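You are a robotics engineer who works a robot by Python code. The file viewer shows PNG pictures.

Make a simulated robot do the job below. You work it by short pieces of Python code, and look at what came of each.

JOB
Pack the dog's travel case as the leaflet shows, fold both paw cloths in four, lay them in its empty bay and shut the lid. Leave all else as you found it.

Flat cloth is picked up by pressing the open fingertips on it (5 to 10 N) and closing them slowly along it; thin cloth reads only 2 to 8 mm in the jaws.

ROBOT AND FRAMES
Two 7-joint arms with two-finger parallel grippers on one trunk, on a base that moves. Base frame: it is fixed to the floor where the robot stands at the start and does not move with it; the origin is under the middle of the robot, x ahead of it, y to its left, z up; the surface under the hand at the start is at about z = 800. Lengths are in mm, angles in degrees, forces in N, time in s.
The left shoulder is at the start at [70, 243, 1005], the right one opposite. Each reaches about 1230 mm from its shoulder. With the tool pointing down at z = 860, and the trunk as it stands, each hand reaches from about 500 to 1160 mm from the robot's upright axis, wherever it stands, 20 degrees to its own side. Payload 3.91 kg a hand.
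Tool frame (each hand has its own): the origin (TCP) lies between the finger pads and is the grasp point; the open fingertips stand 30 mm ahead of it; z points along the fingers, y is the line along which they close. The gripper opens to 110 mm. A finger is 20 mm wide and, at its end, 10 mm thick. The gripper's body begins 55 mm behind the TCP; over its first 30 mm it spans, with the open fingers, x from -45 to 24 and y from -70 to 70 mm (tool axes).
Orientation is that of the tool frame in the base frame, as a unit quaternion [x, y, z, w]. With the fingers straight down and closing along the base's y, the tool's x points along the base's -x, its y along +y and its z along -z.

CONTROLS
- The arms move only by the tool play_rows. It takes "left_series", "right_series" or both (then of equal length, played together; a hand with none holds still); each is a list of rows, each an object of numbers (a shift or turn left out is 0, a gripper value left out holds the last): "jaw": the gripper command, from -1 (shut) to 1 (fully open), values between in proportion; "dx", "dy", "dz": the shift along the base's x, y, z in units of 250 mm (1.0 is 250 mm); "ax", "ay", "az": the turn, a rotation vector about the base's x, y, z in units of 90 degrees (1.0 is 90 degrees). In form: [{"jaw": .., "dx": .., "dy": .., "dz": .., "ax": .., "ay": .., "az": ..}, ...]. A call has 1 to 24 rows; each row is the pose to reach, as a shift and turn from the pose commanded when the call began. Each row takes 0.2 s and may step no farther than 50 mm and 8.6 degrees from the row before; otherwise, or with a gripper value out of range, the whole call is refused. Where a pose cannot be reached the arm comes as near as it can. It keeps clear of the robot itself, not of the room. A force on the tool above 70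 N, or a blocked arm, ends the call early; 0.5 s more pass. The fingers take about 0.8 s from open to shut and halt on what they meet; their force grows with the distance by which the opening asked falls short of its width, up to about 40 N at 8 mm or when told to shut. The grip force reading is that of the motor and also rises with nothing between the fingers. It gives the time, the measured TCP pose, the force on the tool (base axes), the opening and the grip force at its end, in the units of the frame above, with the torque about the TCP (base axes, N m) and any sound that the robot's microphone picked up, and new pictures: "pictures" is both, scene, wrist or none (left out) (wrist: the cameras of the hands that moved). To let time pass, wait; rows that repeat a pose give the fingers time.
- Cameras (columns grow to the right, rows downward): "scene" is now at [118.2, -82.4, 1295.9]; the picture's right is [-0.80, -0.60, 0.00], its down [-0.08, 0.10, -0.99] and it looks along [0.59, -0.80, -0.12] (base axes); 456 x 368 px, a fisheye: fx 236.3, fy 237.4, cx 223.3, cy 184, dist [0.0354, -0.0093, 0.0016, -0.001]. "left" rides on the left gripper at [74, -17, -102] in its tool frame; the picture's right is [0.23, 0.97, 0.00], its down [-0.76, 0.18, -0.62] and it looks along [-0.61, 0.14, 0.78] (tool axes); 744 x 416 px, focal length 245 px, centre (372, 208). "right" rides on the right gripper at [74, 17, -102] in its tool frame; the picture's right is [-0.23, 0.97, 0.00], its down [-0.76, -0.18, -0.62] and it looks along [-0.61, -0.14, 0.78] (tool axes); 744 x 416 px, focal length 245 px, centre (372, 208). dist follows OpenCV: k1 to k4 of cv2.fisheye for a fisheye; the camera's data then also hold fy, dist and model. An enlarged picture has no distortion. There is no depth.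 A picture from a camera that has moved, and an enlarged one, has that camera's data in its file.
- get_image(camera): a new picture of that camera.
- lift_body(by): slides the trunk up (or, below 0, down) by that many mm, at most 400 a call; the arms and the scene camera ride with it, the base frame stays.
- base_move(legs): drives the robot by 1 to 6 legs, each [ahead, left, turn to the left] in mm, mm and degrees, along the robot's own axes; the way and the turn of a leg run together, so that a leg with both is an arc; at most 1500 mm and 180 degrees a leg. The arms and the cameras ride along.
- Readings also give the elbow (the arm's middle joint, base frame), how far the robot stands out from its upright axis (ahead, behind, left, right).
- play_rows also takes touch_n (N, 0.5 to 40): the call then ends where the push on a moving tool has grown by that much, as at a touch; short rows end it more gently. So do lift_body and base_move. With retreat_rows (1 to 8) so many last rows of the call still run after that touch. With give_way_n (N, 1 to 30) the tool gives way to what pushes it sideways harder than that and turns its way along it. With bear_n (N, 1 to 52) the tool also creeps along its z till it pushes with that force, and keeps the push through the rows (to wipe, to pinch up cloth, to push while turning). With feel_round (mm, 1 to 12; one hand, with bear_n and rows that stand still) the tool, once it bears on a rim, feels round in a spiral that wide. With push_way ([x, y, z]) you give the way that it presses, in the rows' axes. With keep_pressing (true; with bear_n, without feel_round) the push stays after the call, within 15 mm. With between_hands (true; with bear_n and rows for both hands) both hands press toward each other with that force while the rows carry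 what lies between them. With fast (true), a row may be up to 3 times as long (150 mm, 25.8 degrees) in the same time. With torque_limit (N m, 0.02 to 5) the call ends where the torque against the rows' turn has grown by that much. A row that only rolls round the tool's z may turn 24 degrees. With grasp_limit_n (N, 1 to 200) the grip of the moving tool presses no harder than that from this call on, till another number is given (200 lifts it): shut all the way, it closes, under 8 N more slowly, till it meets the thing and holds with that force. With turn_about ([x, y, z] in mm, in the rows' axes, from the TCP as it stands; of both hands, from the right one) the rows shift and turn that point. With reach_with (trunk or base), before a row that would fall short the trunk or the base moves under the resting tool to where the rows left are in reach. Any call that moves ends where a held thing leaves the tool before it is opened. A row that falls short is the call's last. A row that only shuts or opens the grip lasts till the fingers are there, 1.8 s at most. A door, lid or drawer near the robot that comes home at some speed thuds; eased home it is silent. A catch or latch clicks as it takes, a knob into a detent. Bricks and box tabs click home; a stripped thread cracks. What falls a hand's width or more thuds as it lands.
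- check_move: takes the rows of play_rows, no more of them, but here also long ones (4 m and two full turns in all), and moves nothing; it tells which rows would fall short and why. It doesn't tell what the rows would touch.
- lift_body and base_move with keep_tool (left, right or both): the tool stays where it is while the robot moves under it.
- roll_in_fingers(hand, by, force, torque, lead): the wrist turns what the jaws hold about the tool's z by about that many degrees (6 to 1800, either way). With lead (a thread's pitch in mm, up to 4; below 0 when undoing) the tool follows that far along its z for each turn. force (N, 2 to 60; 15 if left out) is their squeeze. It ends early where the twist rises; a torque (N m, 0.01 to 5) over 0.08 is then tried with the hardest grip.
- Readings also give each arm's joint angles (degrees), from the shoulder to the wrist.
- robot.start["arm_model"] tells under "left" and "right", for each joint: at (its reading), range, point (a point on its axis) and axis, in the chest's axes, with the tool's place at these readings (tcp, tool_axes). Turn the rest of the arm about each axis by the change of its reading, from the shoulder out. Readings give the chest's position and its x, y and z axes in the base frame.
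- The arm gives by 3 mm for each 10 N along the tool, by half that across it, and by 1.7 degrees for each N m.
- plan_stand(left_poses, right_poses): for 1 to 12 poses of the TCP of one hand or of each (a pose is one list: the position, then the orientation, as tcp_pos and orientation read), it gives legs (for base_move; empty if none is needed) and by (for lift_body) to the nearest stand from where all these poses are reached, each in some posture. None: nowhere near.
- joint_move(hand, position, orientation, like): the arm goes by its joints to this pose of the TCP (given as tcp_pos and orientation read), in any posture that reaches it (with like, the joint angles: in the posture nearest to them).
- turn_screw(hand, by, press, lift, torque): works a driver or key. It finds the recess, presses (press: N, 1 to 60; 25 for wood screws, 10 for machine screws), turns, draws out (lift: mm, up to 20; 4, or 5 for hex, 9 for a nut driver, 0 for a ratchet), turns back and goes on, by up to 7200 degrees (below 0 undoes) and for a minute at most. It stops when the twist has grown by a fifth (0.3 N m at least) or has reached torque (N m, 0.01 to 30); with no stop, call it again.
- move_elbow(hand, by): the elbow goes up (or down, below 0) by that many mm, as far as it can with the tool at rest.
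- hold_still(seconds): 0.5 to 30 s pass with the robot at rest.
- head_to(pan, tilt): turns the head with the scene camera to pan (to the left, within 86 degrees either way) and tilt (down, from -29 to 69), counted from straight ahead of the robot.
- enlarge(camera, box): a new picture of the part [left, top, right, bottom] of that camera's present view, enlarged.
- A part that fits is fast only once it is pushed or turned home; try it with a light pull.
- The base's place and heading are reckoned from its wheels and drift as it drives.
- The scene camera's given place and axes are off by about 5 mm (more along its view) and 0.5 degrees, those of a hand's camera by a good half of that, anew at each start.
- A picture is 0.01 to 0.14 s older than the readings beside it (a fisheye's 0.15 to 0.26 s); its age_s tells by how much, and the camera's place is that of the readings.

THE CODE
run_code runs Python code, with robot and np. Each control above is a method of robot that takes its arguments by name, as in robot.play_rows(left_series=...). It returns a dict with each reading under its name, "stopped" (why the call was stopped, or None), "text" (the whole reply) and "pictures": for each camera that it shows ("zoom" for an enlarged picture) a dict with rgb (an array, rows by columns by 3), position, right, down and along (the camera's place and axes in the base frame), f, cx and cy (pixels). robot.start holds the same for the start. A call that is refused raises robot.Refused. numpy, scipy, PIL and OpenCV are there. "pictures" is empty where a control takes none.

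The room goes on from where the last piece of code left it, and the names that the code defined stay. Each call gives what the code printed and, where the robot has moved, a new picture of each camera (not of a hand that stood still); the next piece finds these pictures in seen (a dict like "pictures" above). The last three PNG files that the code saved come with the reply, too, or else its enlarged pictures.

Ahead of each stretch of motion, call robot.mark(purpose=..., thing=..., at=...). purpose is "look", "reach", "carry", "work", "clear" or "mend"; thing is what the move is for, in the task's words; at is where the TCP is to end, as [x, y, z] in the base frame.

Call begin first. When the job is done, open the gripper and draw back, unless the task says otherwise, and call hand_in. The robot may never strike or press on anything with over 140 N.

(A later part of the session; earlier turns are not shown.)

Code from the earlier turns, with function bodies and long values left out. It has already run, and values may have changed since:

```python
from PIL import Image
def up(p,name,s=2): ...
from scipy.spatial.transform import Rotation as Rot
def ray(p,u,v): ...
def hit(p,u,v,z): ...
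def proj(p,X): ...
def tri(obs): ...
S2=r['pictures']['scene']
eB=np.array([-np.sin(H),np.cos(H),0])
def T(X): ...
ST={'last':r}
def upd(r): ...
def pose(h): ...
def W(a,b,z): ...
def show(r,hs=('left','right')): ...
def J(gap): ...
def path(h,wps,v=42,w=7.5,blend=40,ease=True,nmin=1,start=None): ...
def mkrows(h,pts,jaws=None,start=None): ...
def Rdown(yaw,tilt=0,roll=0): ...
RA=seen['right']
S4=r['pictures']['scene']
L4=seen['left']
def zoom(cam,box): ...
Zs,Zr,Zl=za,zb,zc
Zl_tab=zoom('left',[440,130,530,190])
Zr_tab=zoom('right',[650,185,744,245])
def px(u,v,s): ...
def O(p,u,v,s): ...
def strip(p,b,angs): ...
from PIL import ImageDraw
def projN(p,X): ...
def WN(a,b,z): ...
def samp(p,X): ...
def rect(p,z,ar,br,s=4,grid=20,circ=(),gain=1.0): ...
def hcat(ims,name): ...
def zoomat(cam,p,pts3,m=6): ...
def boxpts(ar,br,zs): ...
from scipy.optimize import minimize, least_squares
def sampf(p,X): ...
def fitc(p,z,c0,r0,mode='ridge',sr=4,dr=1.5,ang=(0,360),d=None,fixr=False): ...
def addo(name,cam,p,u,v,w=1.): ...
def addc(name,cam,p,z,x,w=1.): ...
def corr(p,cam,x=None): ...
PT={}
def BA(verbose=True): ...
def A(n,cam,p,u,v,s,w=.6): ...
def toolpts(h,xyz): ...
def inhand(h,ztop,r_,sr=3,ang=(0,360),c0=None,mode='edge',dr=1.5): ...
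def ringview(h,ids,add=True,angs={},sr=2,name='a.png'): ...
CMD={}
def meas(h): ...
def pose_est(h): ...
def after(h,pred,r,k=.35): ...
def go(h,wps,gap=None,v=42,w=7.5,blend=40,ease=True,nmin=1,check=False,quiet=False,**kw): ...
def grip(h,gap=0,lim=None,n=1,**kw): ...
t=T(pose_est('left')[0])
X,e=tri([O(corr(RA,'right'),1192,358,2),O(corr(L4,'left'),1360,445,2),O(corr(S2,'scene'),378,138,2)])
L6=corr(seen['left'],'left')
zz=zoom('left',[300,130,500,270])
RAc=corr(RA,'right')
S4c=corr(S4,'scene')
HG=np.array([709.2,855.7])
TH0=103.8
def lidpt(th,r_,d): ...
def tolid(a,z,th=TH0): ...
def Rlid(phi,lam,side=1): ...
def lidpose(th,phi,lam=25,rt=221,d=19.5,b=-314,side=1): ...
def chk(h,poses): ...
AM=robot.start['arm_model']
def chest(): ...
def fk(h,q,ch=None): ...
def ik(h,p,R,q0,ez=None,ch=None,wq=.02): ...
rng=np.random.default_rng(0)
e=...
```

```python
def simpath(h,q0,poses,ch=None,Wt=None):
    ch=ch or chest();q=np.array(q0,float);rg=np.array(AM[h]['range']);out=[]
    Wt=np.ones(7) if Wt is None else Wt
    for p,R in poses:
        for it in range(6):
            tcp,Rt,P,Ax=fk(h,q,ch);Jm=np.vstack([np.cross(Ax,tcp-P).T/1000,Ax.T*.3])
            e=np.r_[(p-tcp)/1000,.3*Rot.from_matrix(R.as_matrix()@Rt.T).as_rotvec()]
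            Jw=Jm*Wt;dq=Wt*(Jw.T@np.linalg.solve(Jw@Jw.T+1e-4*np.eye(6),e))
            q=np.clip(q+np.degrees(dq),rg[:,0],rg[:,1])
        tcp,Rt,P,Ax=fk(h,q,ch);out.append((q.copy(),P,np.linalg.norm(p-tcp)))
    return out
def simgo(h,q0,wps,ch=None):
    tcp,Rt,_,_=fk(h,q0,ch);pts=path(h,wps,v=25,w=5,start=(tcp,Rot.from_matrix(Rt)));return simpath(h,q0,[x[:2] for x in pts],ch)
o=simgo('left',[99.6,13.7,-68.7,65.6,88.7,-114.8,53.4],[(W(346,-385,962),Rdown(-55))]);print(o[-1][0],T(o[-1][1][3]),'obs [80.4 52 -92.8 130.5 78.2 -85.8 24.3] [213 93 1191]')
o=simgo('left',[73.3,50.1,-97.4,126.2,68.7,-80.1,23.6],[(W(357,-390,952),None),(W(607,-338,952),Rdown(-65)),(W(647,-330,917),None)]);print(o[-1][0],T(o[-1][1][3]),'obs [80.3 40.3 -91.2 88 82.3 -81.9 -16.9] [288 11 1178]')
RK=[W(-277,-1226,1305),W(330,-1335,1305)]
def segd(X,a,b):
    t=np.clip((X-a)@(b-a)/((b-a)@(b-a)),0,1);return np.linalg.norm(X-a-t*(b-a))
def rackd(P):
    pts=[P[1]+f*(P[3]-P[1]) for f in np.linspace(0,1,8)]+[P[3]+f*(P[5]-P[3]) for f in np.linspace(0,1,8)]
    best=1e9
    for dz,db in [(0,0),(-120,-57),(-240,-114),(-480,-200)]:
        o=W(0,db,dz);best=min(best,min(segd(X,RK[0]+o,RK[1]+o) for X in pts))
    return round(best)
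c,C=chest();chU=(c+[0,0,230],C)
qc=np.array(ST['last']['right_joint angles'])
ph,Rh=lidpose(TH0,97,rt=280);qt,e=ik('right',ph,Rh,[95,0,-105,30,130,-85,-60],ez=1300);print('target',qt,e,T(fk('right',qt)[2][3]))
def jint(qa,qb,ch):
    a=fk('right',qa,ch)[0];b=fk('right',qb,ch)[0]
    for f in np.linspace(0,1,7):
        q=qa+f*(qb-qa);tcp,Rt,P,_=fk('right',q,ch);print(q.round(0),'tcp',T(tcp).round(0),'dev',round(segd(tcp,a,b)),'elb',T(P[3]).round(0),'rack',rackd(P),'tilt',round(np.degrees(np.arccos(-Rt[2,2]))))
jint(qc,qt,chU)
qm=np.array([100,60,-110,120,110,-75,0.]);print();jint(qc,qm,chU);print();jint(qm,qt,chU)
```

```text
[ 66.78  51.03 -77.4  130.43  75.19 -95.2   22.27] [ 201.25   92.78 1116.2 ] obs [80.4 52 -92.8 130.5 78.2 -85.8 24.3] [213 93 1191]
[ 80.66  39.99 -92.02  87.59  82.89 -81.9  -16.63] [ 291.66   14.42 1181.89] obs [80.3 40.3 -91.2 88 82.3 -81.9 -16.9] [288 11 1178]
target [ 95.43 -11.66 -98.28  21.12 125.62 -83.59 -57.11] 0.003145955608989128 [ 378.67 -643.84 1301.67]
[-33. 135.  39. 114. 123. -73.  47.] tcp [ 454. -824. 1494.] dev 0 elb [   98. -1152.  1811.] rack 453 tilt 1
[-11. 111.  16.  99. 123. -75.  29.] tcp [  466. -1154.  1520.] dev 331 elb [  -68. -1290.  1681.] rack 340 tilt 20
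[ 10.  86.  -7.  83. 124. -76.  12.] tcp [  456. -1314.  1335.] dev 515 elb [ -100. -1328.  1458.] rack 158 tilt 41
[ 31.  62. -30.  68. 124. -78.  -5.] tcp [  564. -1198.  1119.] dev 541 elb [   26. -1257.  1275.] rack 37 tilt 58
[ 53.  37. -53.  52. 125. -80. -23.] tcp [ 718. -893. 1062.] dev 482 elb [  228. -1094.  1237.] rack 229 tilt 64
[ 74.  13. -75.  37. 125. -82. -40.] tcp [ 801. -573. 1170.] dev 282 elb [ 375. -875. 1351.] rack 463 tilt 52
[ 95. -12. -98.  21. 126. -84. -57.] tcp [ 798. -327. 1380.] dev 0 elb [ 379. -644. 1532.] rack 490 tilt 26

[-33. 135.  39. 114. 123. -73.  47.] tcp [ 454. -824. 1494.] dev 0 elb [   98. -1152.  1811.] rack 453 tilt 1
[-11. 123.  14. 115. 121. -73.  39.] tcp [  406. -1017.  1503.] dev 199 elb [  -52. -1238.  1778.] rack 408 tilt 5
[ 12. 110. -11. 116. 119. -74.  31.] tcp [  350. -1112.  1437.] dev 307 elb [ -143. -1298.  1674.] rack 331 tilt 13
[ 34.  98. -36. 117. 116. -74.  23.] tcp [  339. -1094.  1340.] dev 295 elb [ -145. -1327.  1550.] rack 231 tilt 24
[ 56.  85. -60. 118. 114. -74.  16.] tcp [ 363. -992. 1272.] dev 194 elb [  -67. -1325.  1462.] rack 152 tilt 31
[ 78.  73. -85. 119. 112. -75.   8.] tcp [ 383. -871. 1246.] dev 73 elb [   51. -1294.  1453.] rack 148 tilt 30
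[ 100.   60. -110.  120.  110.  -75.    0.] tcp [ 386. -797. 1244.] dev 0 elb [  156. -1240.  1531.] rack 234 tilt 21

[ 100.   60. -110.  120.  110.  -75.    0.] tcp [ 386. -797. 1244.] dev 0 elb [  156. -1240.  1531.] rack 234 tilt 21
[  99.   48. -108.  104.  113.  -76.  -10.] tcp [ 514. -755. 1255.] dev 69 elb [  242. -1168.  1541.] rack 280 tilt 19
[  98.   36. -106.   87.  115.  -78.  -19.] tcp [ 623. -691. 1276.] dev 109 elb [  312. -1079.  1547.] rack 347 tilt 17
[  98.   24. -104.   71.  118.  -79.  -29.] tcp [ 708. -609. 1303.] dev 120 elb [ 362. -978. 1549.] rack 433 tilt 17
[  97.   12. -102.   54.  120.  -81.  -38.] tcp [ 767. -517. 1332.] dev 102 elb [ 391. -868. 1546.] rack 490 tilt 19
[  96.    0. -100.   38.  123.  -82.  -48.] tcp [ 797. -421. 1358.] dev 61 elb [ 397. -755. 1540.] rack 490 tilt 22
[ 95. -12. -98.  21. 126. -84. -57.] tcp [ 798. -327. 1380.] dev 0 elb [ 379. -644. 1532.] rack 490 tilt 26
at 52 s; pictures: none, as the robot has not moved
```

```python
robot.mark(purpose='reach',thing='lid of the travel case (stand in front of it)',at=list(meas('right')[0]))
r=upd(robot.base_move(legs=[[10,280,0]],keep_tool='both'));show(r);CMD.clear()
print(r['stands out'])
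ch=chest();qc=np.array(r['right_joint angles'])
ph,Rh=lidpose(TH0,97,lam=15,rt=280)
for pm,Rm in [(W(480,-640,1260),Rdown(45)),(W(420,-720,1260),Rdown(30)),(W(560,-600,1250),Rdown(60))]:
    qm,e=ik('right',pm,Rm,[100,45,-100,105,105,-95,-20],ez=1400);print(qm,e);jint(qc,qm,ch)
```

```text
t 58.3 stopped None base [-275.3, -195.3, -17.5]
left T [ 727.59  -17.   1041.1 ] q [0.624, 0.781, 0.0, -0.001] F [-0.1, 0.7, 0.3] tq [-0.05, 0.0, -0.02] gap 63.2 gf 0.0
   elbowT [ 310.31  276.19 1226.6 ] j [85.7, 38.4, -87.3, 78.5, 86.5, -89.0, -19.7]
right T [ 462.78 -830.58 1275.4 ] q [0.151, 0.989, 0.002, 0.0] F [-0.5, 0.0, -0.1] tq [0.02, 0.0, 0.0] gap 110.1 gf 0.2
   elbowT [  -19.18 -1002.99  1460.8 ] j [-21.8, 113.6, 26.9, 105.2, 111.7, -87.0, 24.3]
[993.0, 270.0, 633.0, 828.0]
[ 121.99   62.53 -108.3   110.57  107.11  -94.61    1.32] 0.003134210908353868
[-22. 114.  27. 105. 112. -87.  24.] tcp [ 454. -825. 1264.] dev 0 elb [  -16. -1000.  1463.] rack 312 tilt 0
[  2. 105.   4. 106. 111. -88.  20.] tcp [ 394. -906. 1243.] dev 103 elb [ -102. -1032.  1405.] rack 243 tilt 6
[ 26.  97. -18. 107. 110. -90.  17.] tcp [ 375. -915. 1193.] dev 139 elb [ -124. -1050.  1321.] rack 201 tilt 14
[ 50.  88. -41. 108. 109. -91.  13.] tcp [ 400. -860. 1157.] dev 124 elb [  -83. -1051.  1255.] rack 213 tilt 19
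[ 74.  80. -63. 109. 109. -92.   9.] tcp [ 442. -771. 1160.] dev 104 elb [   -3. -1037.  1241.] rack 243 tilt 20
[ 98.  71. -86. 110. 108. -93.   5.] tcp [ 472. -687. 1199.] dev 62 elb [   75. -1011.  1292.] rack 274 tilt 13
[ 122.   63. -108.  111.  107.  -95.    1.] tcp [ 480. -640. 1260.] dev 0 elb [ 111. -975. 1399.] rack 330 tilt 0
[ 138.1    71.28 -124.25  115.25  107.87  -94.77   10.18] 0.008808276047874713
[-22. 114.  27. 105. 112. -87.  24.] tcp [ 454. -825. 1264.] dev 0 elb [  -16. -1000.  1463.] rack 312 tilt 0
[  5. 107.   2. 107. 111. -88.  22.] tcp [ 386. -908. 1252.] dev 108 elb [ -109. -1029.  1418.] rack 251 tilt 4
[ 31.  99. -23. 109. 110. -90.  20.] tcp [ 356. -921. 1208.] dev 148 elb [ -143. -1047.  1342.] rack 203 tilt 11
[ 58.  92. -49. 110. 110. -91.  17.] tcp [ 370. -876. 1173.] dev 134 elb [ -116. -1053.  1279.] rack 201 tilt 17
[ 85.  85. -74. 112. 109. -92.  15.] tcp [ 402. -804. 1173.] dev 99 elb [  -54. -1047.  1264.] rack 219 tilt 17
[111.  78. -99. 114. 109. -93.  13.] tcp [ 422. -741. 1206.] dev 55 elb [    4. -1033.  1308.] rack 239 tilt 11
[ 138.   71. -124.  115.  108.  -95.   10.] tcp [ 420. -720. 1260.] dev 0 elb [   18. -1013.  1397.] rack 277 tilt 0
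[ 115.25   54.09 -104.24  100.76  105.58  -93.52  -14.76] 0.000979464261386393
[-22. 114.  27. 105. 112. -87.  24.] tcp [ 454. -825. 1264.] dev 0 elb [  -16. -1000.  1463.] rack 312 tilt 0
[  1. 104.   5. 104. 111. -88.  18.] tcp [ 400. -918. 1233.] dev 112 elb [  -99. -1036.  1392.] rack 236 tilt 7
[ 24.  94. -17. 104. 110. -89.  11.] tcp [ 393. -928. 1171.] dev 152 elb [ -111. -1051.  1298.] rack 201 tilt 16
[ 47.  84. -39. 103. 109. -90.   5.] tcp [ 434. -866. 1126.] dev 145 elb [  -54. -1047.  1226.] rack 230 tilt 22
[ 70.  74. -61. 102. 108. -91.  -2.] tcp [ 494. -763. 1129.] dev 131 elb [   43. -1022.  1214.] rack 273 tilt 23
[ 92.  64. -82. 102. 107. -92.  -8.] tcp [ 539. -661. 1175.] dev 79 elb [ 136. -981. 1276.] rack 315 tilt 15
[ 115.   54. -104.  101.  106.  -94.  -15.] tcp [ 560. -600. 1250.] dev 0 elb [ 184. -928. 1399.] rack 386 tilt 0
at 58 s; pictures: scene
```

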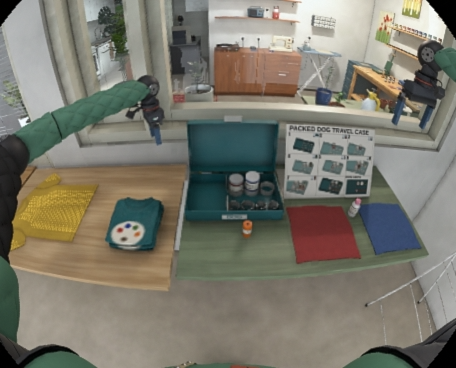

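```python
pm,Rm=W(500,-620,1190),Rdown(55)
qm,e=ik('right',pm-W(7,-4,12),Rm,[105,55,-100,105,105,-90,-10],ez=1340);print(qm,e)
robot.mark(purpose='reach',thing="lid's tab",at=list(lidpose(TH0,97,lam=10)[0]))
r=upd(robot.joint_move(hand='right',position=list(pm),orientation=list(Rm.as_quat()),like=list(qm)));show(r,('right',));CMD.pop('right',None)
for lam in (0,15):
    chk('right',[lidpose(TH0,97,lam,rt=290)]+[lidpose(th,np.interp(th,[15,TH0],[24,97]),lam) for th in np.linspace(TH0,15,8)])
    o=simgo('right',r['right_joint angles'],[lidpose(TH0,97,lam,rt=290)]+[lidpose(th,np.interp(th,[15,TH0],[24,97]),lam) for th in np.linspace(TH0,15,8)])
    for q,P,e in o[::6]+[o[-1]]:print(q.round(0),T(P[3]).round(0),T(P[5]).round(0),round(e,1))
```

```text
[107.43  62.   -99.34 112.09  99.88 -92.47  -5.44] 0.001074178529406404
t 68.2 stopped None base [-275.3, -195.4, -17.5]
right T [ 499.61 -620.48 1190.  ] q [-0.32, 0.948, 0.004, 0.001] F [-0.2, -0.2, 0.8] tq [0.02, 0.01, -0.04] gap 110.1 gf 0.2
   elbowT [ 139.53 -977.27 1337.4 ] j [107.7, 62.3, -99.6, 112.5, 99.7, -92.0, -5.3]
every row is in reach
[ 107.   61. -100.  111.  100.  -92.   -6.] [ 151. -965. 1344.] [ 501. -607. 1369.] 0.0
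[104.  45. -99.  96. 102. -91. -18.] [ 268. -865. 1356.] [ 616. -505. 1363.] 0.0
[101.  28. -98.  74. 104. -93. -34.] [ 356. -732. 1350.] [ 731. -400. 1357.] 0.0
[ 97.  13. -98.  52. 104. -95. -52.] [ 401. -596. 1322.] [ 815. -316. 1322.] 0.0
[ 100.   28. -102.   90.   87.  -77.  -27.] [ 358. -729. 1342.] [ 633. -314. 1287.] 0.0
[ 100.   34. -110.  120.   46.  -74.    7.] [ 331. -785. 1329.] [ 417. -314. 1184.] 0.0
[  89.   31. -121.  127.    6.  -89.   26.] [ 348. -763. 1237.] [ 300. -314. 1021.] 0.0
[  89.   31. -121.  127.    6.  -89.   26.] [ 348. -763. 1237.] [ 300. -314. 1021.] 0.0
every row is in reach
[107.  61. -99. 111. 100. -91.  -6.] [ 150. -966. 1344.] [ 500. -609. 1369.] 0.0
[103.  47. -97.  96. 104. -87. -19.] [ 257. -878. 1346.] [ 613. -526. 1361.] 0.0
[ 99.  31. -94.  76. 108. -87. -36.] [ 344. -761. 1331.] [ 728. -441. 1352.] 0.0
[ 94.  18. -92.  55. 110. -88. -52.] [ 393. -643. 1299.] [ 814. -372. 1313.] 0.0
[ 96.  33. -97.  92.  91. -66. -33.] [ 339. -775. 1309.] [ 633. -371. 1280.] 0.0
[  93.   42. -104.  121.   43.  -60.   -0.] [ 295. -845. 1278.] [ 422. -371. 1178.] 0.0
[  78.   42. -109.  129.   -5.  -70.   15.] [ 280. -849. 1163.] [ 307. -371. 1018.] 0.0
[  78.   42. -109.  129.   -5.  -70.   15.] [ 280. -849. 1163.] [ 307. -371. 1018.] 0.0
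at 68 s; pictures: scene, right
```

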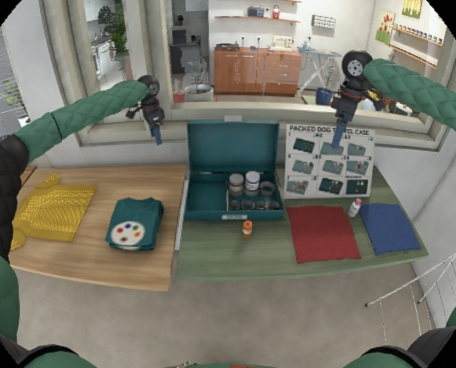

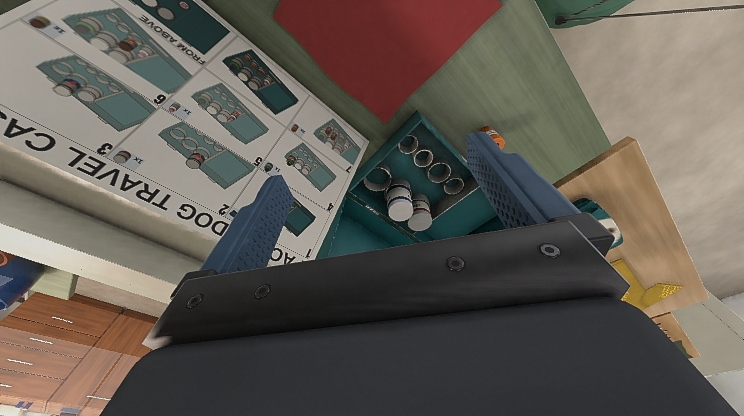

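```python
o1=ringview('right',[3,4,5,6,7],add=False,sr=8,name='a.png')
o2=ringview('left',[5,6,7],add=False,sr=8,name='b.png')
S5=corr(robot.get_image(camera='scene')['pictures']['scene'],'scene')
Z5=corr(zoomat('scene',S5,boxpts((490,820),(-505,-135),[800,1085])),'scene')
im=Image.fromarray(Z5['rgb']).resize((1368,1368),Image.LANCZOS);d=ImageDraw.Draw(im)
for n in PT:
    if not n.startswith('tip'):
        u,v=(projN(Z5,W(*PT[n]))+.5)*3-.5;d.ellipse([u-3,v-3,u+3,v+3],fill=(255,0,255))
im.save('c.png')
```

```text
ring 3 [ 652.05 -465.25   30.07] d [-2.41 -2.11]
ring 4 [ 550.05 -323.07   21.14] d [-1.94 -1.15]
ring 5 [ 550.01 -376.02   24.11] d [-2.16 -1.38]
ring 6 [ 550.2  -428.05   19.14] d [-2.23 -1.56]
ring 7 [ 550.08 -474.7    18.93] d [-2.65 -1.22]
ring 5 [ 552.65 -376.     24.12] d [ 0.47 -1.37]
ring 6 [ 552.7  -428.05   19.18] d [ 0.26 -1.56]
ring 7 [ 552.93 -475.08   19.2 ] d [ 0.2 -1.6]
at 68 s; pictures: a.png, b.png, c.png
```

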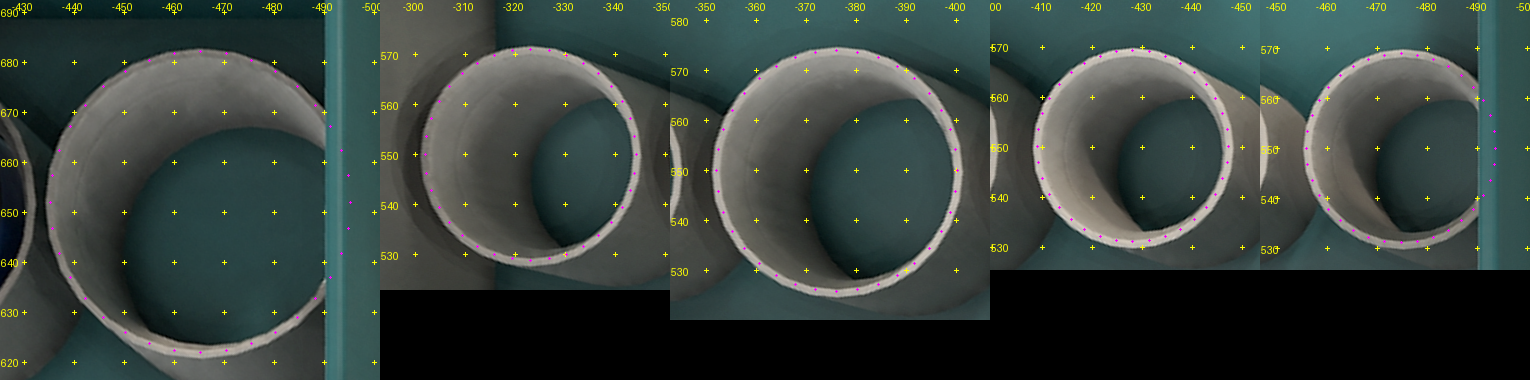

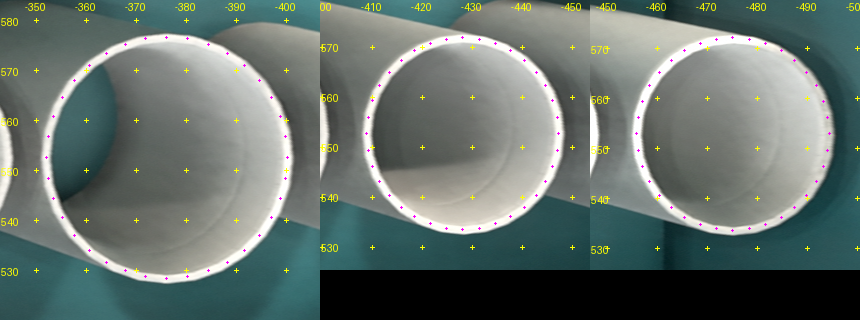

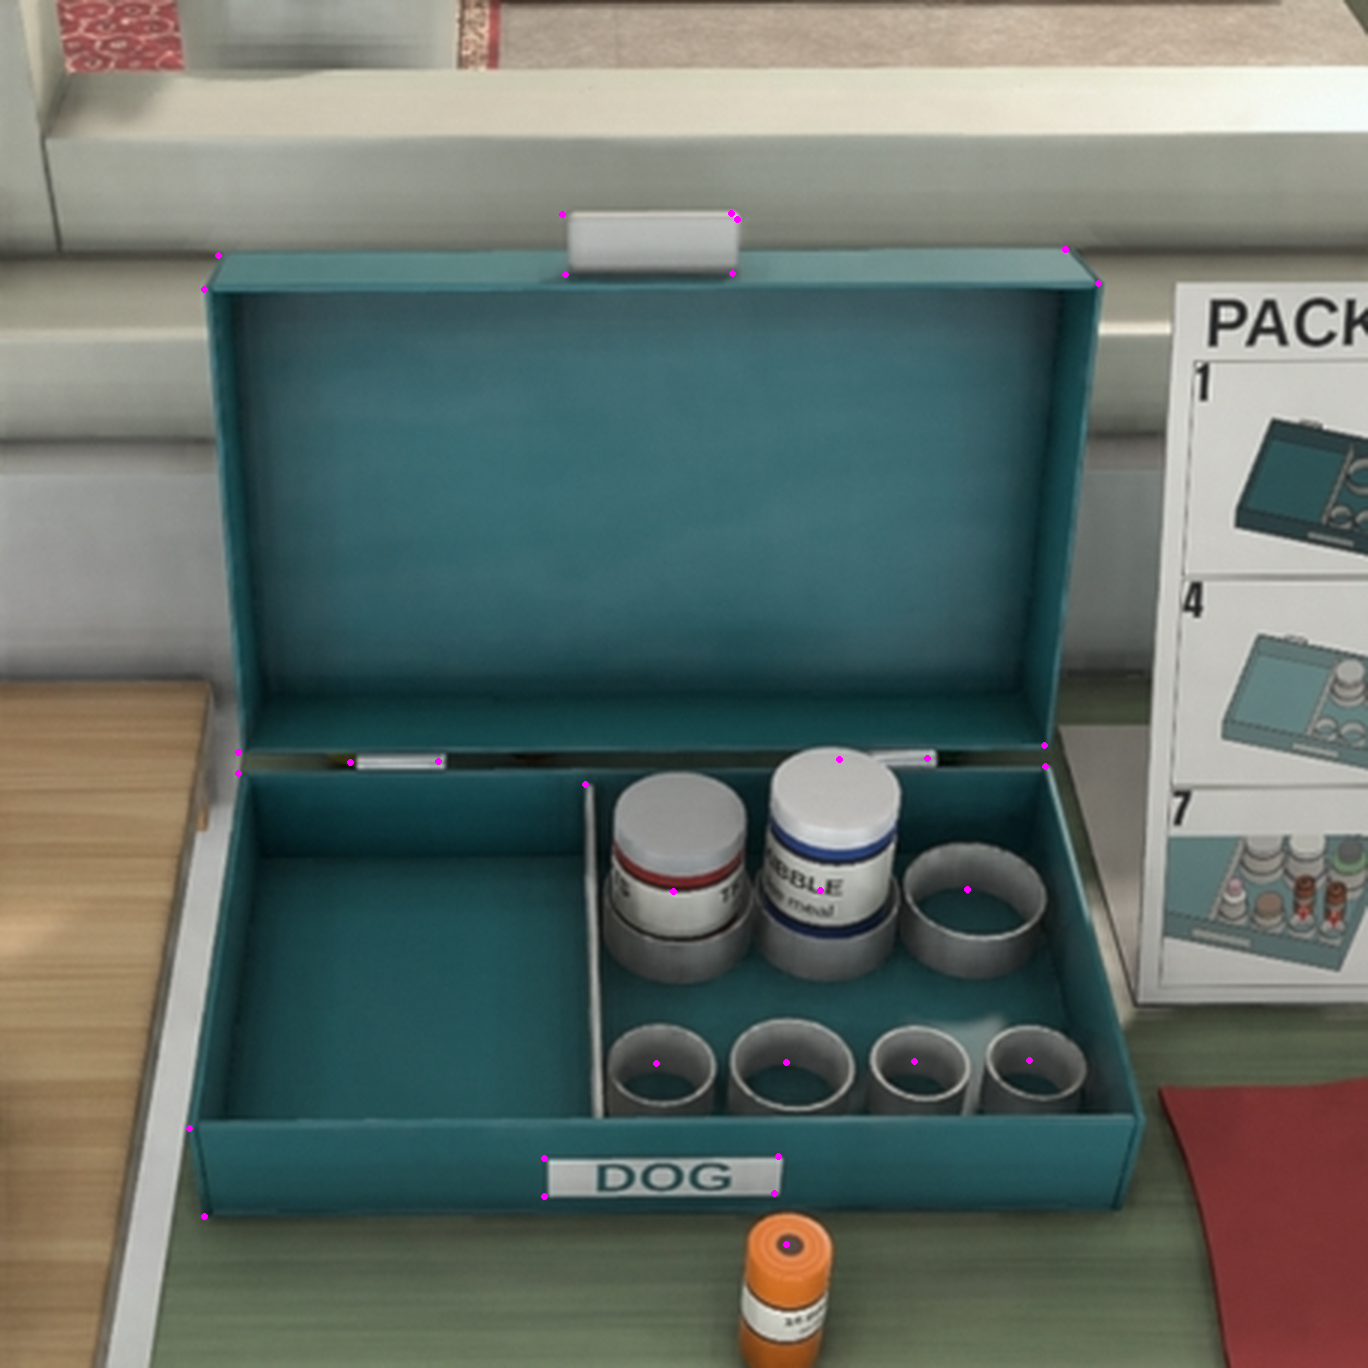

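```python
for n in PT:
    if not n.startswith('tip'): PT[n]=PT[n]+[-.8,-1.5,0]
HG=np.array([708.4,855.7]);LAM=10
def LP(th,phi=None,rt=219,d=19.7,b=-318): return lidpose(th,np.interp(th,[15,TH0],[23,98]) if phi is None else phi,LAM,rt,d,b)
r=go('right',[LP(TH0,rt=262)],gap=36)
Rc=corr(robot.get_image(camera='right')['pictures']['right'],'right')
Z=corr(zoomat('right',Rc,[W(*PT[n]) for n in PT if n.startswith('tab')],m=40),'right')
def overlay(Z,P3,name,s=2):
    h,w=Z['rgb'].shape[:2];im=Image.fromarray(Z['rgb']).resize((w*s,h*s),Image.LANCZOS);d=ImageDraw.Draw(im)
    for X in P3:
        u,v=(projN(Z,X)+.5)*s-.5;d.ellipse([u-3,v-3,u+3,v+3],fill=(255,0,255))
    im.save(name)
def Wl(th,r_,d,b): a,z=lidpt(th,r_,d);return W(a,b,z)
overlay(Z,[Wl(TH0,r_,d,b) for r_ in (212,236) for d in (14,25.5) for b in (-287,-357)],'a.png')
```

```text
t 71.8 stopped None base [-275.3, -195.3, -17.5]
right T [ 796.04 -322.24 1135.5 ] q [-0.585, 0.804, 0.105, 0.027] F [-0.4, -0.2, -0.4] tq [0.0, -0.02, 0.02] gap 36.0 gf 0.1
   elbowT [ 390.74 -636.35 1306.1 ] j [95.2, 16.9, -94.2, 55.4, 107.7, -90.2, -51.3]
at 72 s; pictures: scene, right, a.png
```

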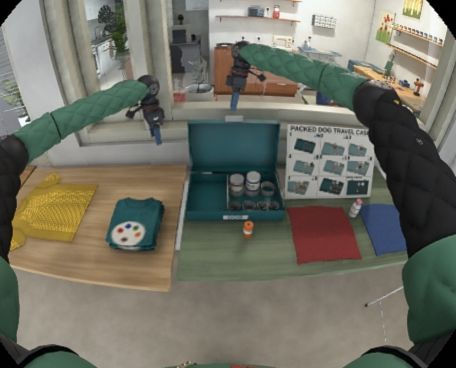

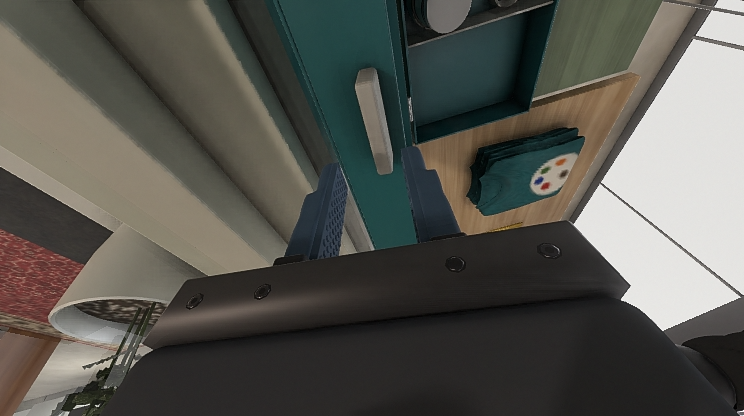

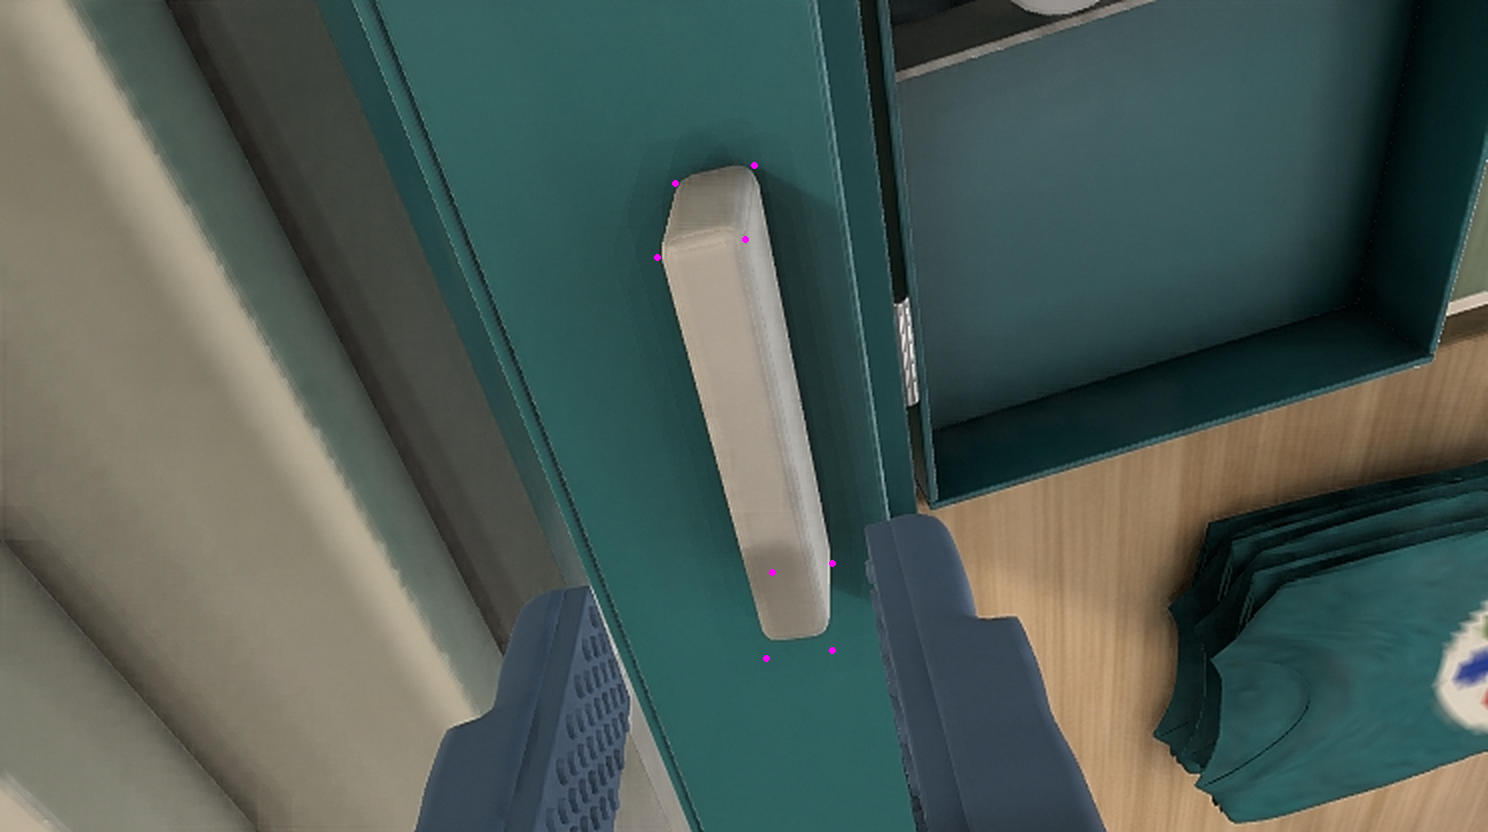

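```python
r=go('right',[LP(TH0,rt=218)],gap=lambda s:30 if s<.9 else 18,v=12)
robot.mark(purpose='work',thing='lid (tip it forward to reach the items behind it)',at=list(LP(15,rt=218)[0]))
def arc(h,fn,ths,gap=None,**kw):
    st=pose_est(h);pts=[fn(t)+(0,) for t in ths]
    r=upd(robot.play_rows(**{h+'_series':mkrows(h,pts,gap,start=st)},**kw));after(h,pts[-1][:2],r);show(r,(h,));return r
def ease(a,b,n): 
    s=np.linspace(0,1,n+1)[1:];s=.5*s+.5*(.5-.5*np.cos(np.pi*s));return a+(b-a)*s
if abs(r['right_wrist_force'][2])<4:
    r=arc('right',lambda t:LP(t,rt=218),np.linspace(TH0,92,6)[1:],gap=18,touch_n=10)
```

```text
t 73.4 stopped None base [-275.3, -195.4, -17.5]
right T [ 783.51 -323.05 1091.8 ] q [-0.585, 0.804, 0.102, 0.028] F [0.1, -0.4, -0.7] tq [0.04, 0.01, 0.01] gap 18.0 gf 0.1
   elbowT [ 388.07 -650.83 1281.7 ] j [92.9, 18.5, -94.9, 59.1, 106.1, -87.0, -49.8]
t 75.9 stopped None base [-275.3, -195.4, -17.5]
right T [ 734.03 -323.76 1102.8 ] q [-0.59, 0.802, 0.036, 0.083] F [0.4, -1.8, 0.4] tq [-0.06, -0.02, 0.0] gap 18.0 gf 0.0
   elbowT [ 364.33 -719.86 1300.5 ] j [95.1, 25.9, -96.1, 76.8, 99.7, -77.7, -40.4]
at 76 s; pictures: scene, right
```

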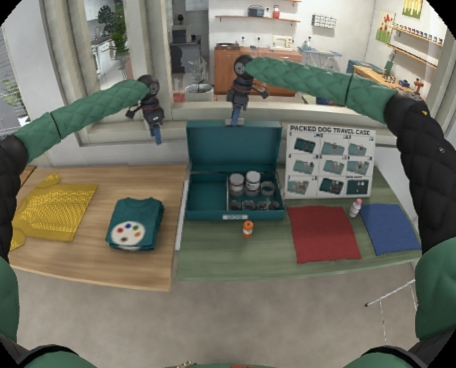

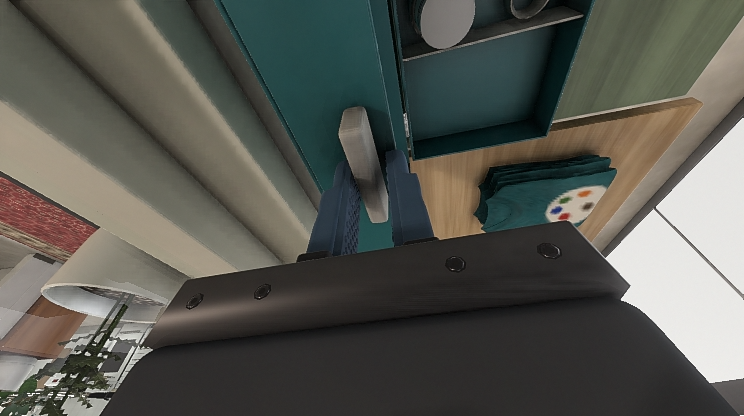

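```python
r=arc('right',lambda t:LP(t,rt=218),ease(92,15,20),gap=18)
S6=corr(robot.get_image(camera='scene')['pictures']['scene'],'scene')
Z6=corr(zoomat('scene',S6,boxpts((700,850),(-510,-130),[800,900])),'scene');up(Z6,'a.png',3)
```

```text
t 80.4 stopped None base [-275.3, -195.4, -17.5]
right T [ 475.98 -324.07  943.3 ] q [-0.531, 0.642, -0.4, 0.383] F [0.8, -0.2, -1.6] tq [0.02, -0.02, 0.01] gap 18.3 gf 0.6
   elbowT [ 291.86 -828.9  1164.6 ] j [79.3, 39.2, -112.7, 128.0, -6.0, -77.8, 17.9]
at 80 s; pictures: scene, right, a.png
```

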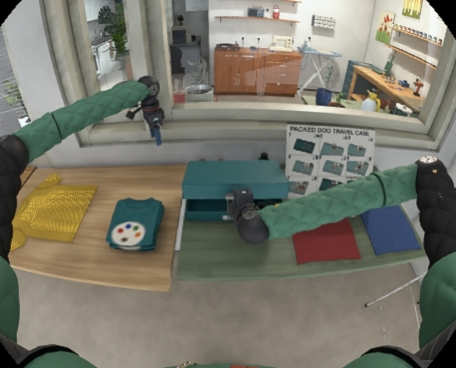

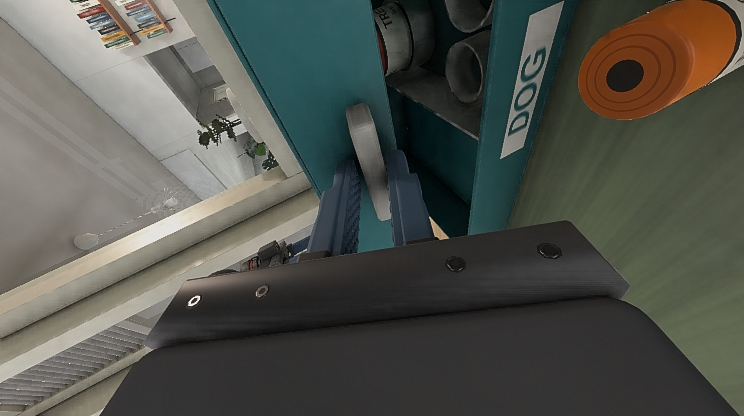

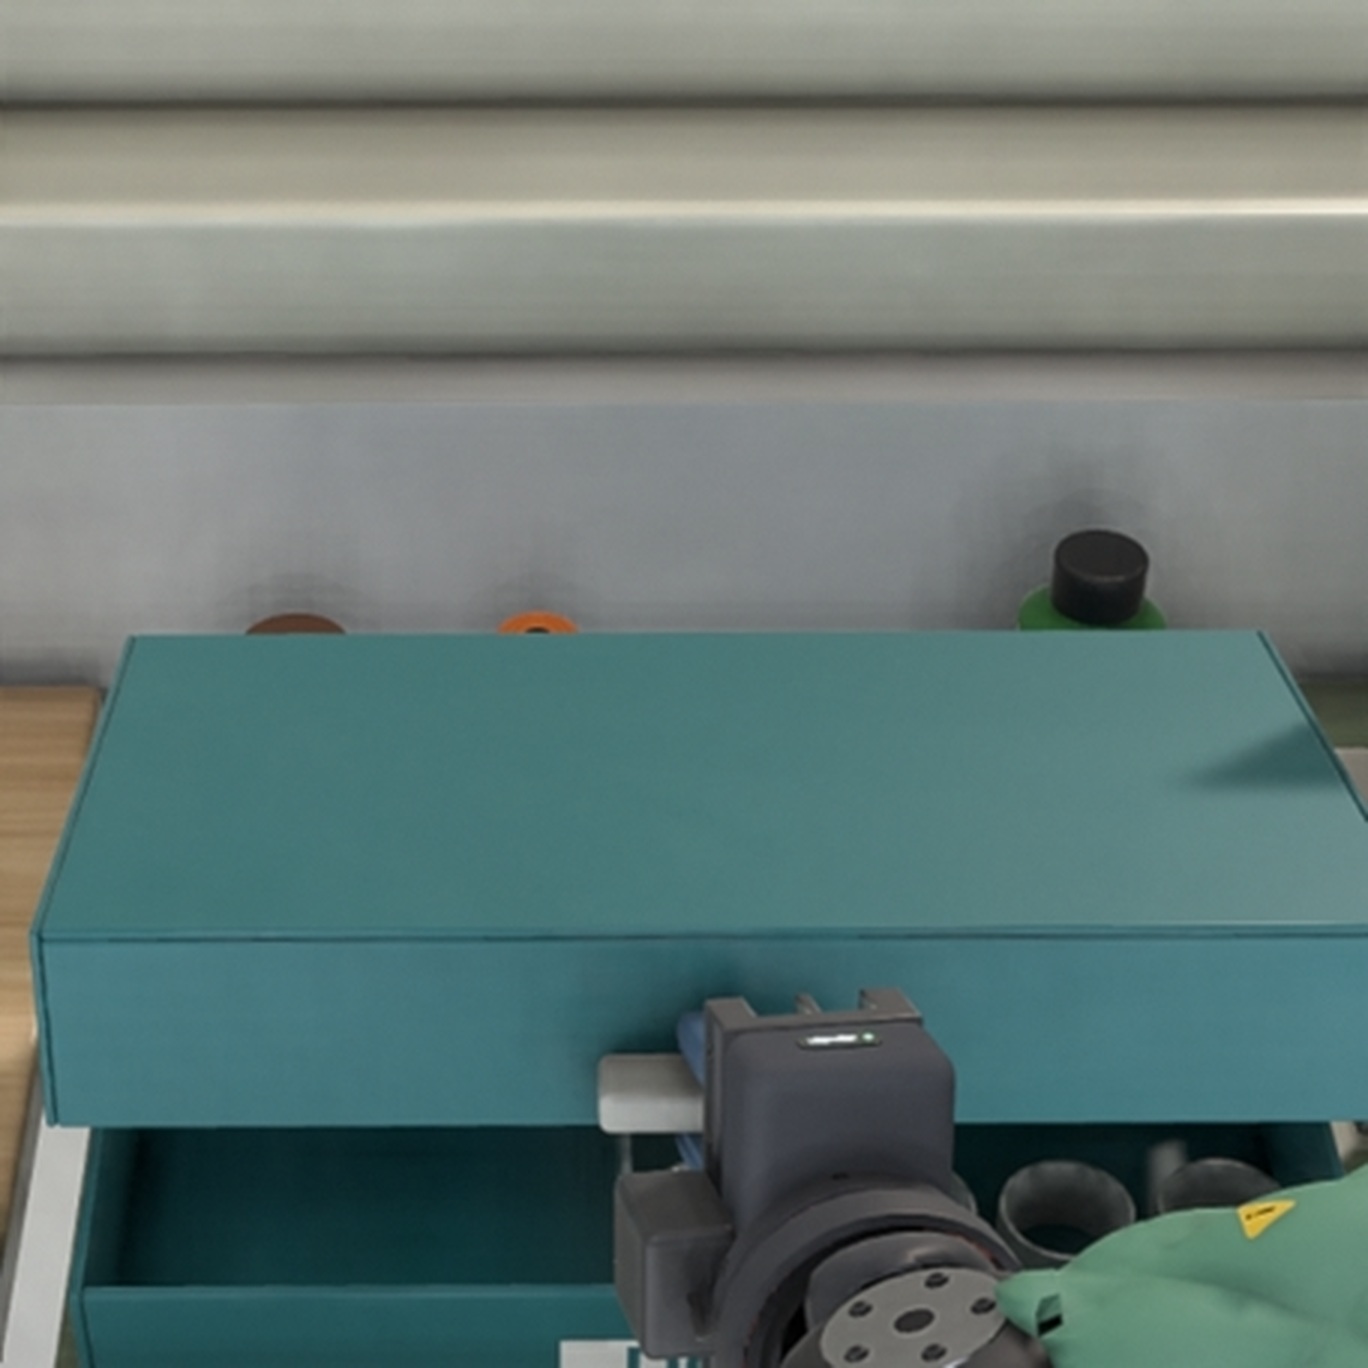

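```python
L7=corr(robot.get_image(camera='left')['pictures']['left'],'left')
Z7=corr(zoom('left',[240,150,400,260]),'left');up(Z7,'a.png',2)
for n,(u,v),zs in [('yellow back edge',(297,613),(845,850,855)),('roll',(538,632),(858,860)),('green',(1101,553),(885,890,895))]:
    print(n,[T(hit(Z6,*px(u,v,3),z)) for z in zs])
```

```text
yellow back edge [array([ 825.54, -185.1 ,  845.  ]), array([ 818.76, -185.77,  850.  ]), array([ 811.98, -186.44,  855.  ])]
roll [array([ 796.56, -271.67,  858.  ]), array([ 793.88, -271.67,  860.  ])]
green [array([ 805.38, -466.68,  885.  ]), array([ 798.31, -465.08,  890.  ]), array([ 791.25, -463.48,  895.  ])]
at 80 s; pictures: a.png
```

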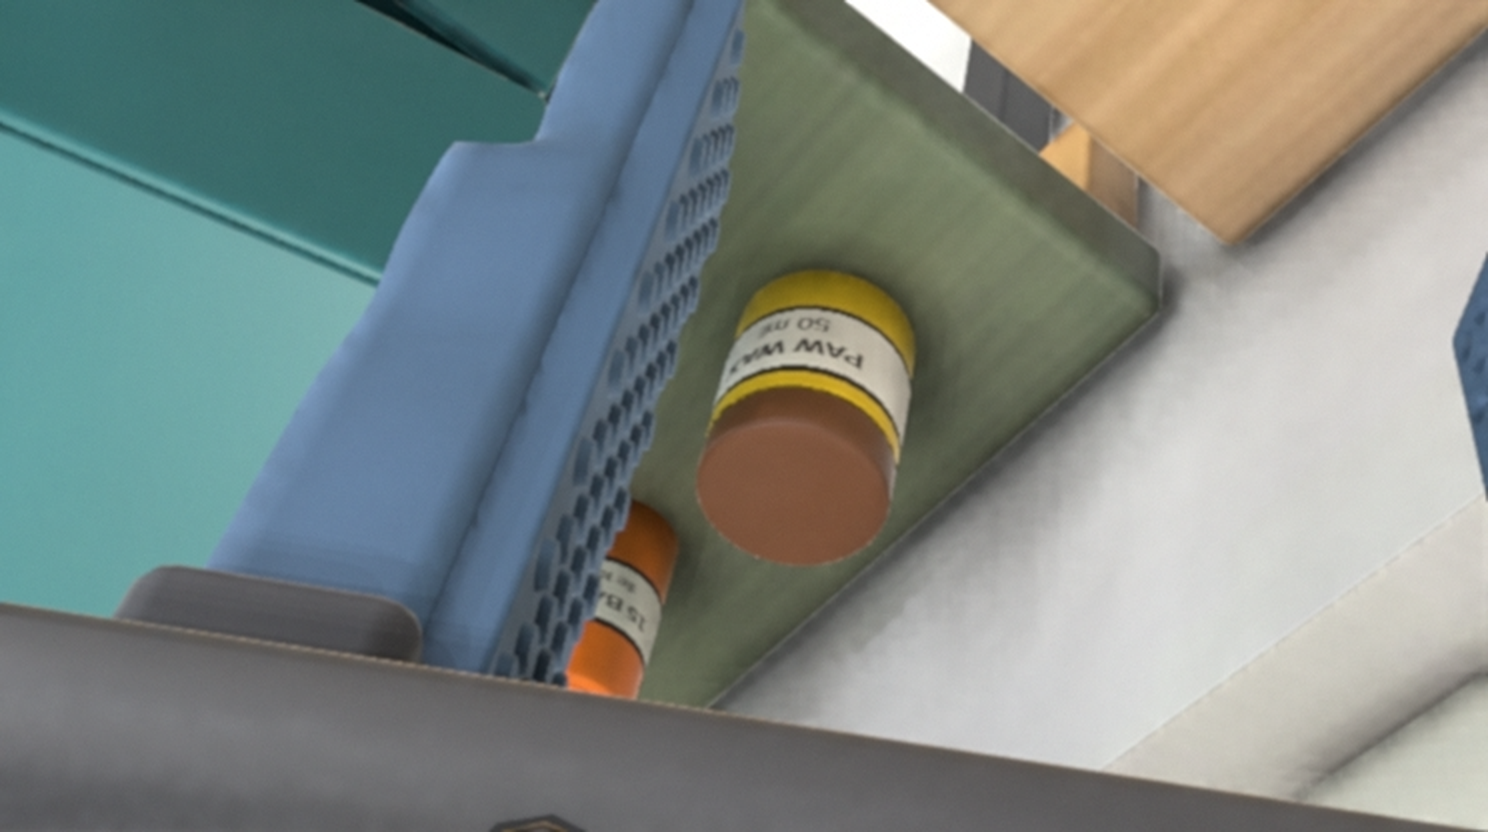

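```python
x=fitc(Z7,853,(794,-185),20.5,mode='edge',sr=6,ang=(215,395));print(x)
robot.mark(purpose='reach',thing='paw wax jar',at=list(W(794,-185,860)))
r=go('left',[(W(790,-180,975),Rdown(-5)),(W(x[0],x[1],935),None)],gap=60,blend=25)
x,Z,im=inhand('left',853,20.5,sr=5,ang=(270,450))
x2,Z2_,im2=inhand('left',859.5,15,sr=6,c0=(794,-270))
hcat([im,im2],'a.png')
```

```text
[ 792.97 -185.69   19.8 ]
t 83.3 stopped None base [-275.3, -195.4, -17.5]
left T [ 792.05 -183.21  934.8 ] q [0.196, 0.981, 0.001, 0.0] F [-0.7, 0.2, 0.4] tq [-0.01, -0.01, -0.01] gap 60.1 gf 0.0
   elbowT [ 381.79  115.66 1172.9 ] j [80.2, 19.4, -88.0, 60.0, 82.1, -83.8, 35.9]
fit [ 791.11 -184.8    19.25] at given z: tool [ 0.76 -1.83 81.8 ]  by radius: T [ 796.23 -184.33  841.01] tool [-4.3  -0.93 93.78]
fit [ 789.03 -268.55   14.54] at given z: tool [ -4.61 -85.42  75.13]  by radius: T [ 791.47 -270.97  853.86] tool [ -7.25 -87.63  80.77]
at 83 s; pictures: scene, left, a.png
```

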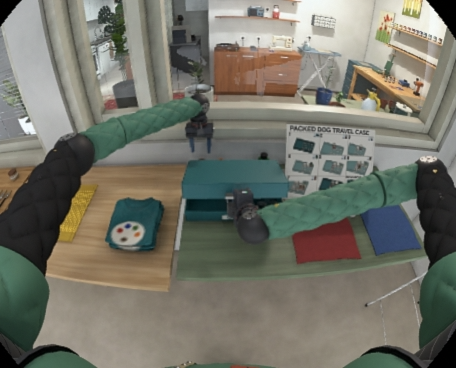

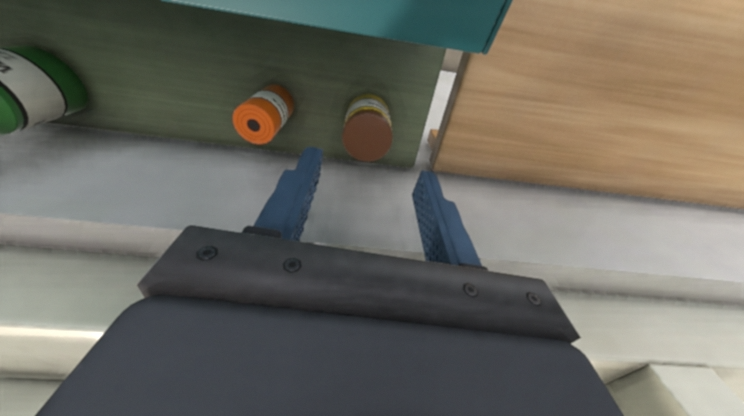

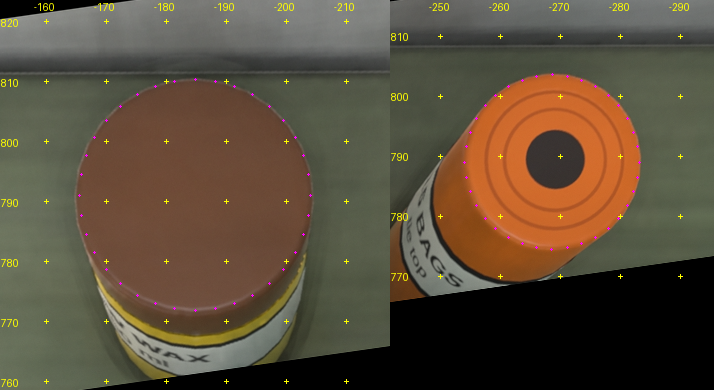

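```python
r=go('left',[(W(791.5,-185,861),Rdown(-3))],gap=54,v=25)
assert np.linalg.norm(r['left_wrist_force'])<4
r=grip('left',0,15)
assert 36<r['left_finger_gap']<43
robot.mark(purpose='carry',thing='paw wax jar (out from behind the lid)',at=list(W(720,35,861)))
r=go('left',[(W(790,-180,925),None),(W(770,-60,925),Rdown(-15)),(W(720,35,915),Rdown(-25)),(W(720,35,875),None)],v=35,blend=25)
r=go('left',[(W(720,35,853),None)],v=6,touch_n=3)
```

```text
t 84.9 stopped None base [-275.3, -195.4, -17.5]
left T [ 790.41 -182.99  860.8 ] q [0.181, 0.984, 0.002, -0.001] F [0.5, 0.1, 0.3] tq [0.01, 0.0, -0.03] gap 53.9 gf 0.1
   elbowT [ 376.01  102.72 1136.  ] j [76.5, 17.8, -89.5, 56.4, 80.7, -79.7, 36.2]
t 87.0 stopped None base [-275.3, -195.4, -17.5]
left T [ 790.44 -183.08  861.3 ] q [0.176, 0.984, -0.002, -0.001] F [-0.8, 0.7, 1.9] tq [0.09, 0.06, 0.02] gap 39.3 gf 11.7
   elbowT [ 374.89   99.96 1135.6 ] j [76.3, 17.9, -89.1, 56.6, 80.6, -79.6, 36.6]
t 90.6 stopped None base [-275.3, -195.4, -17.5]
left T [720.04  33.89 875.  ] q [0.361, 0.933, 0.0, 0.0] F [0.4, 0.0, -1.0] tq [0.02, 0.01, -0.02] gap 39.3 gf 12.0
   elbowT [ 291.    290.87 1154.1 ] j [76.0, 40.1, -89.2, 75.1, 81.3, -78.7, 11.0]
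t 92.1 stopped stopped in row 5 (left hand): the force on the tool changed by as much as was asked; the commanded pose now lies on the row's line, as far along as the tool got base [-275.3, -195.4, -17.5]
left T [721.44  34.43 861.3 ] q [0.362, 0.932, -0.001, 0.0] F [0.4, -0.4, 0.5] tq [-0.01, 0.02, 0.01] gap 39.3 gf 12.0
   elbowT [ 290.74  288.06 1147.7 ] j [75.1, 39.7, -89.0, 74.4, 80.8, -78.1, 10.7]
at 92 s; pictures: scene, left
```

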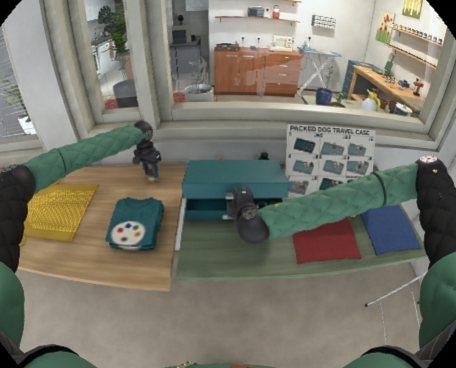

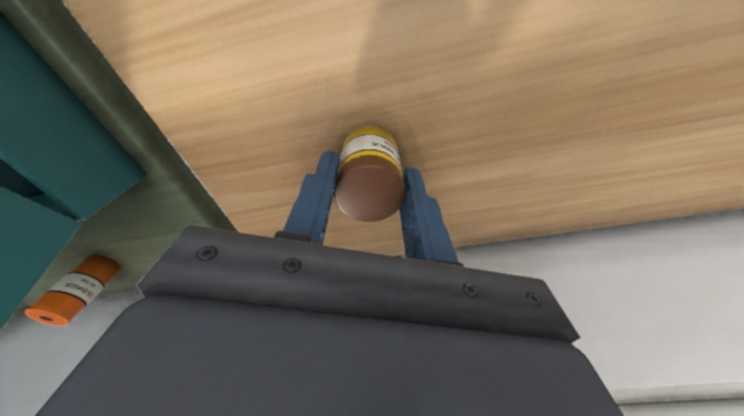

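```python
PT['wax']=np.r_[T(pose_est('left')[0])[:2],853]
robot.mark(purpose='clear',thing='paw wax jar',at=list(W(721,34,920)))
r=grip('left',54)
robot.mark(purpose='reach',thing='second bag roll',at=list(W(790.5,-269.5,864)))
r=go('left',[(W(721,34,925),None),(W(785,-130,935),Rdown(-5)),(W(790.5,-270,930),Rdown(-3)),(W(790.5,-270,864),None)],gap=52,v=35,blend=20)
x,Z,im=inhand('left',858,14.8,sr=5,ang=(270,450),dr=.75);im.save('a.png')
```

```text
t 92.6 stopped None base [-275.3, -195.4, -17.5]
left T [721.4   34.21 861.2 ] q [0.362, 0.932, -0.002, -0.001] F [-0.7, 0.8, 0.5] tq [0.0, -0.03, 0.02] gap 54.6 gf 0.0
   elbowT [ 289.63  285.93 1143.8 ] j [75.0, 39.7, -89.0, 74.3, 80.9, -78.1, 10.6]
t 96.7 stopped None base [-275.3, -195.4, -17.5]
left T [ 788.94 -267.12  864.5 ] q [0.181, 0.983, 0.004, 0.003] F [-0.6, 0.6, -0.6] tq [0.0, 0.0, 0.02] gap 51.7 gf 0.0
   elbowT [ 387.9    36.75 1134.9 ] j [76.4, 10.9, -89.0, 52.3, 79.4, -80.2, 39.0]
fit [ 788.41 -269.5    14.21] at given z: tool [ 0.42 -2.46  6.48]  by radius: T [ 791.67 -269.12  853.53] tool [-2.8  -1.93 10.97]
at 97 s; pictures: scene, left, a.png
```

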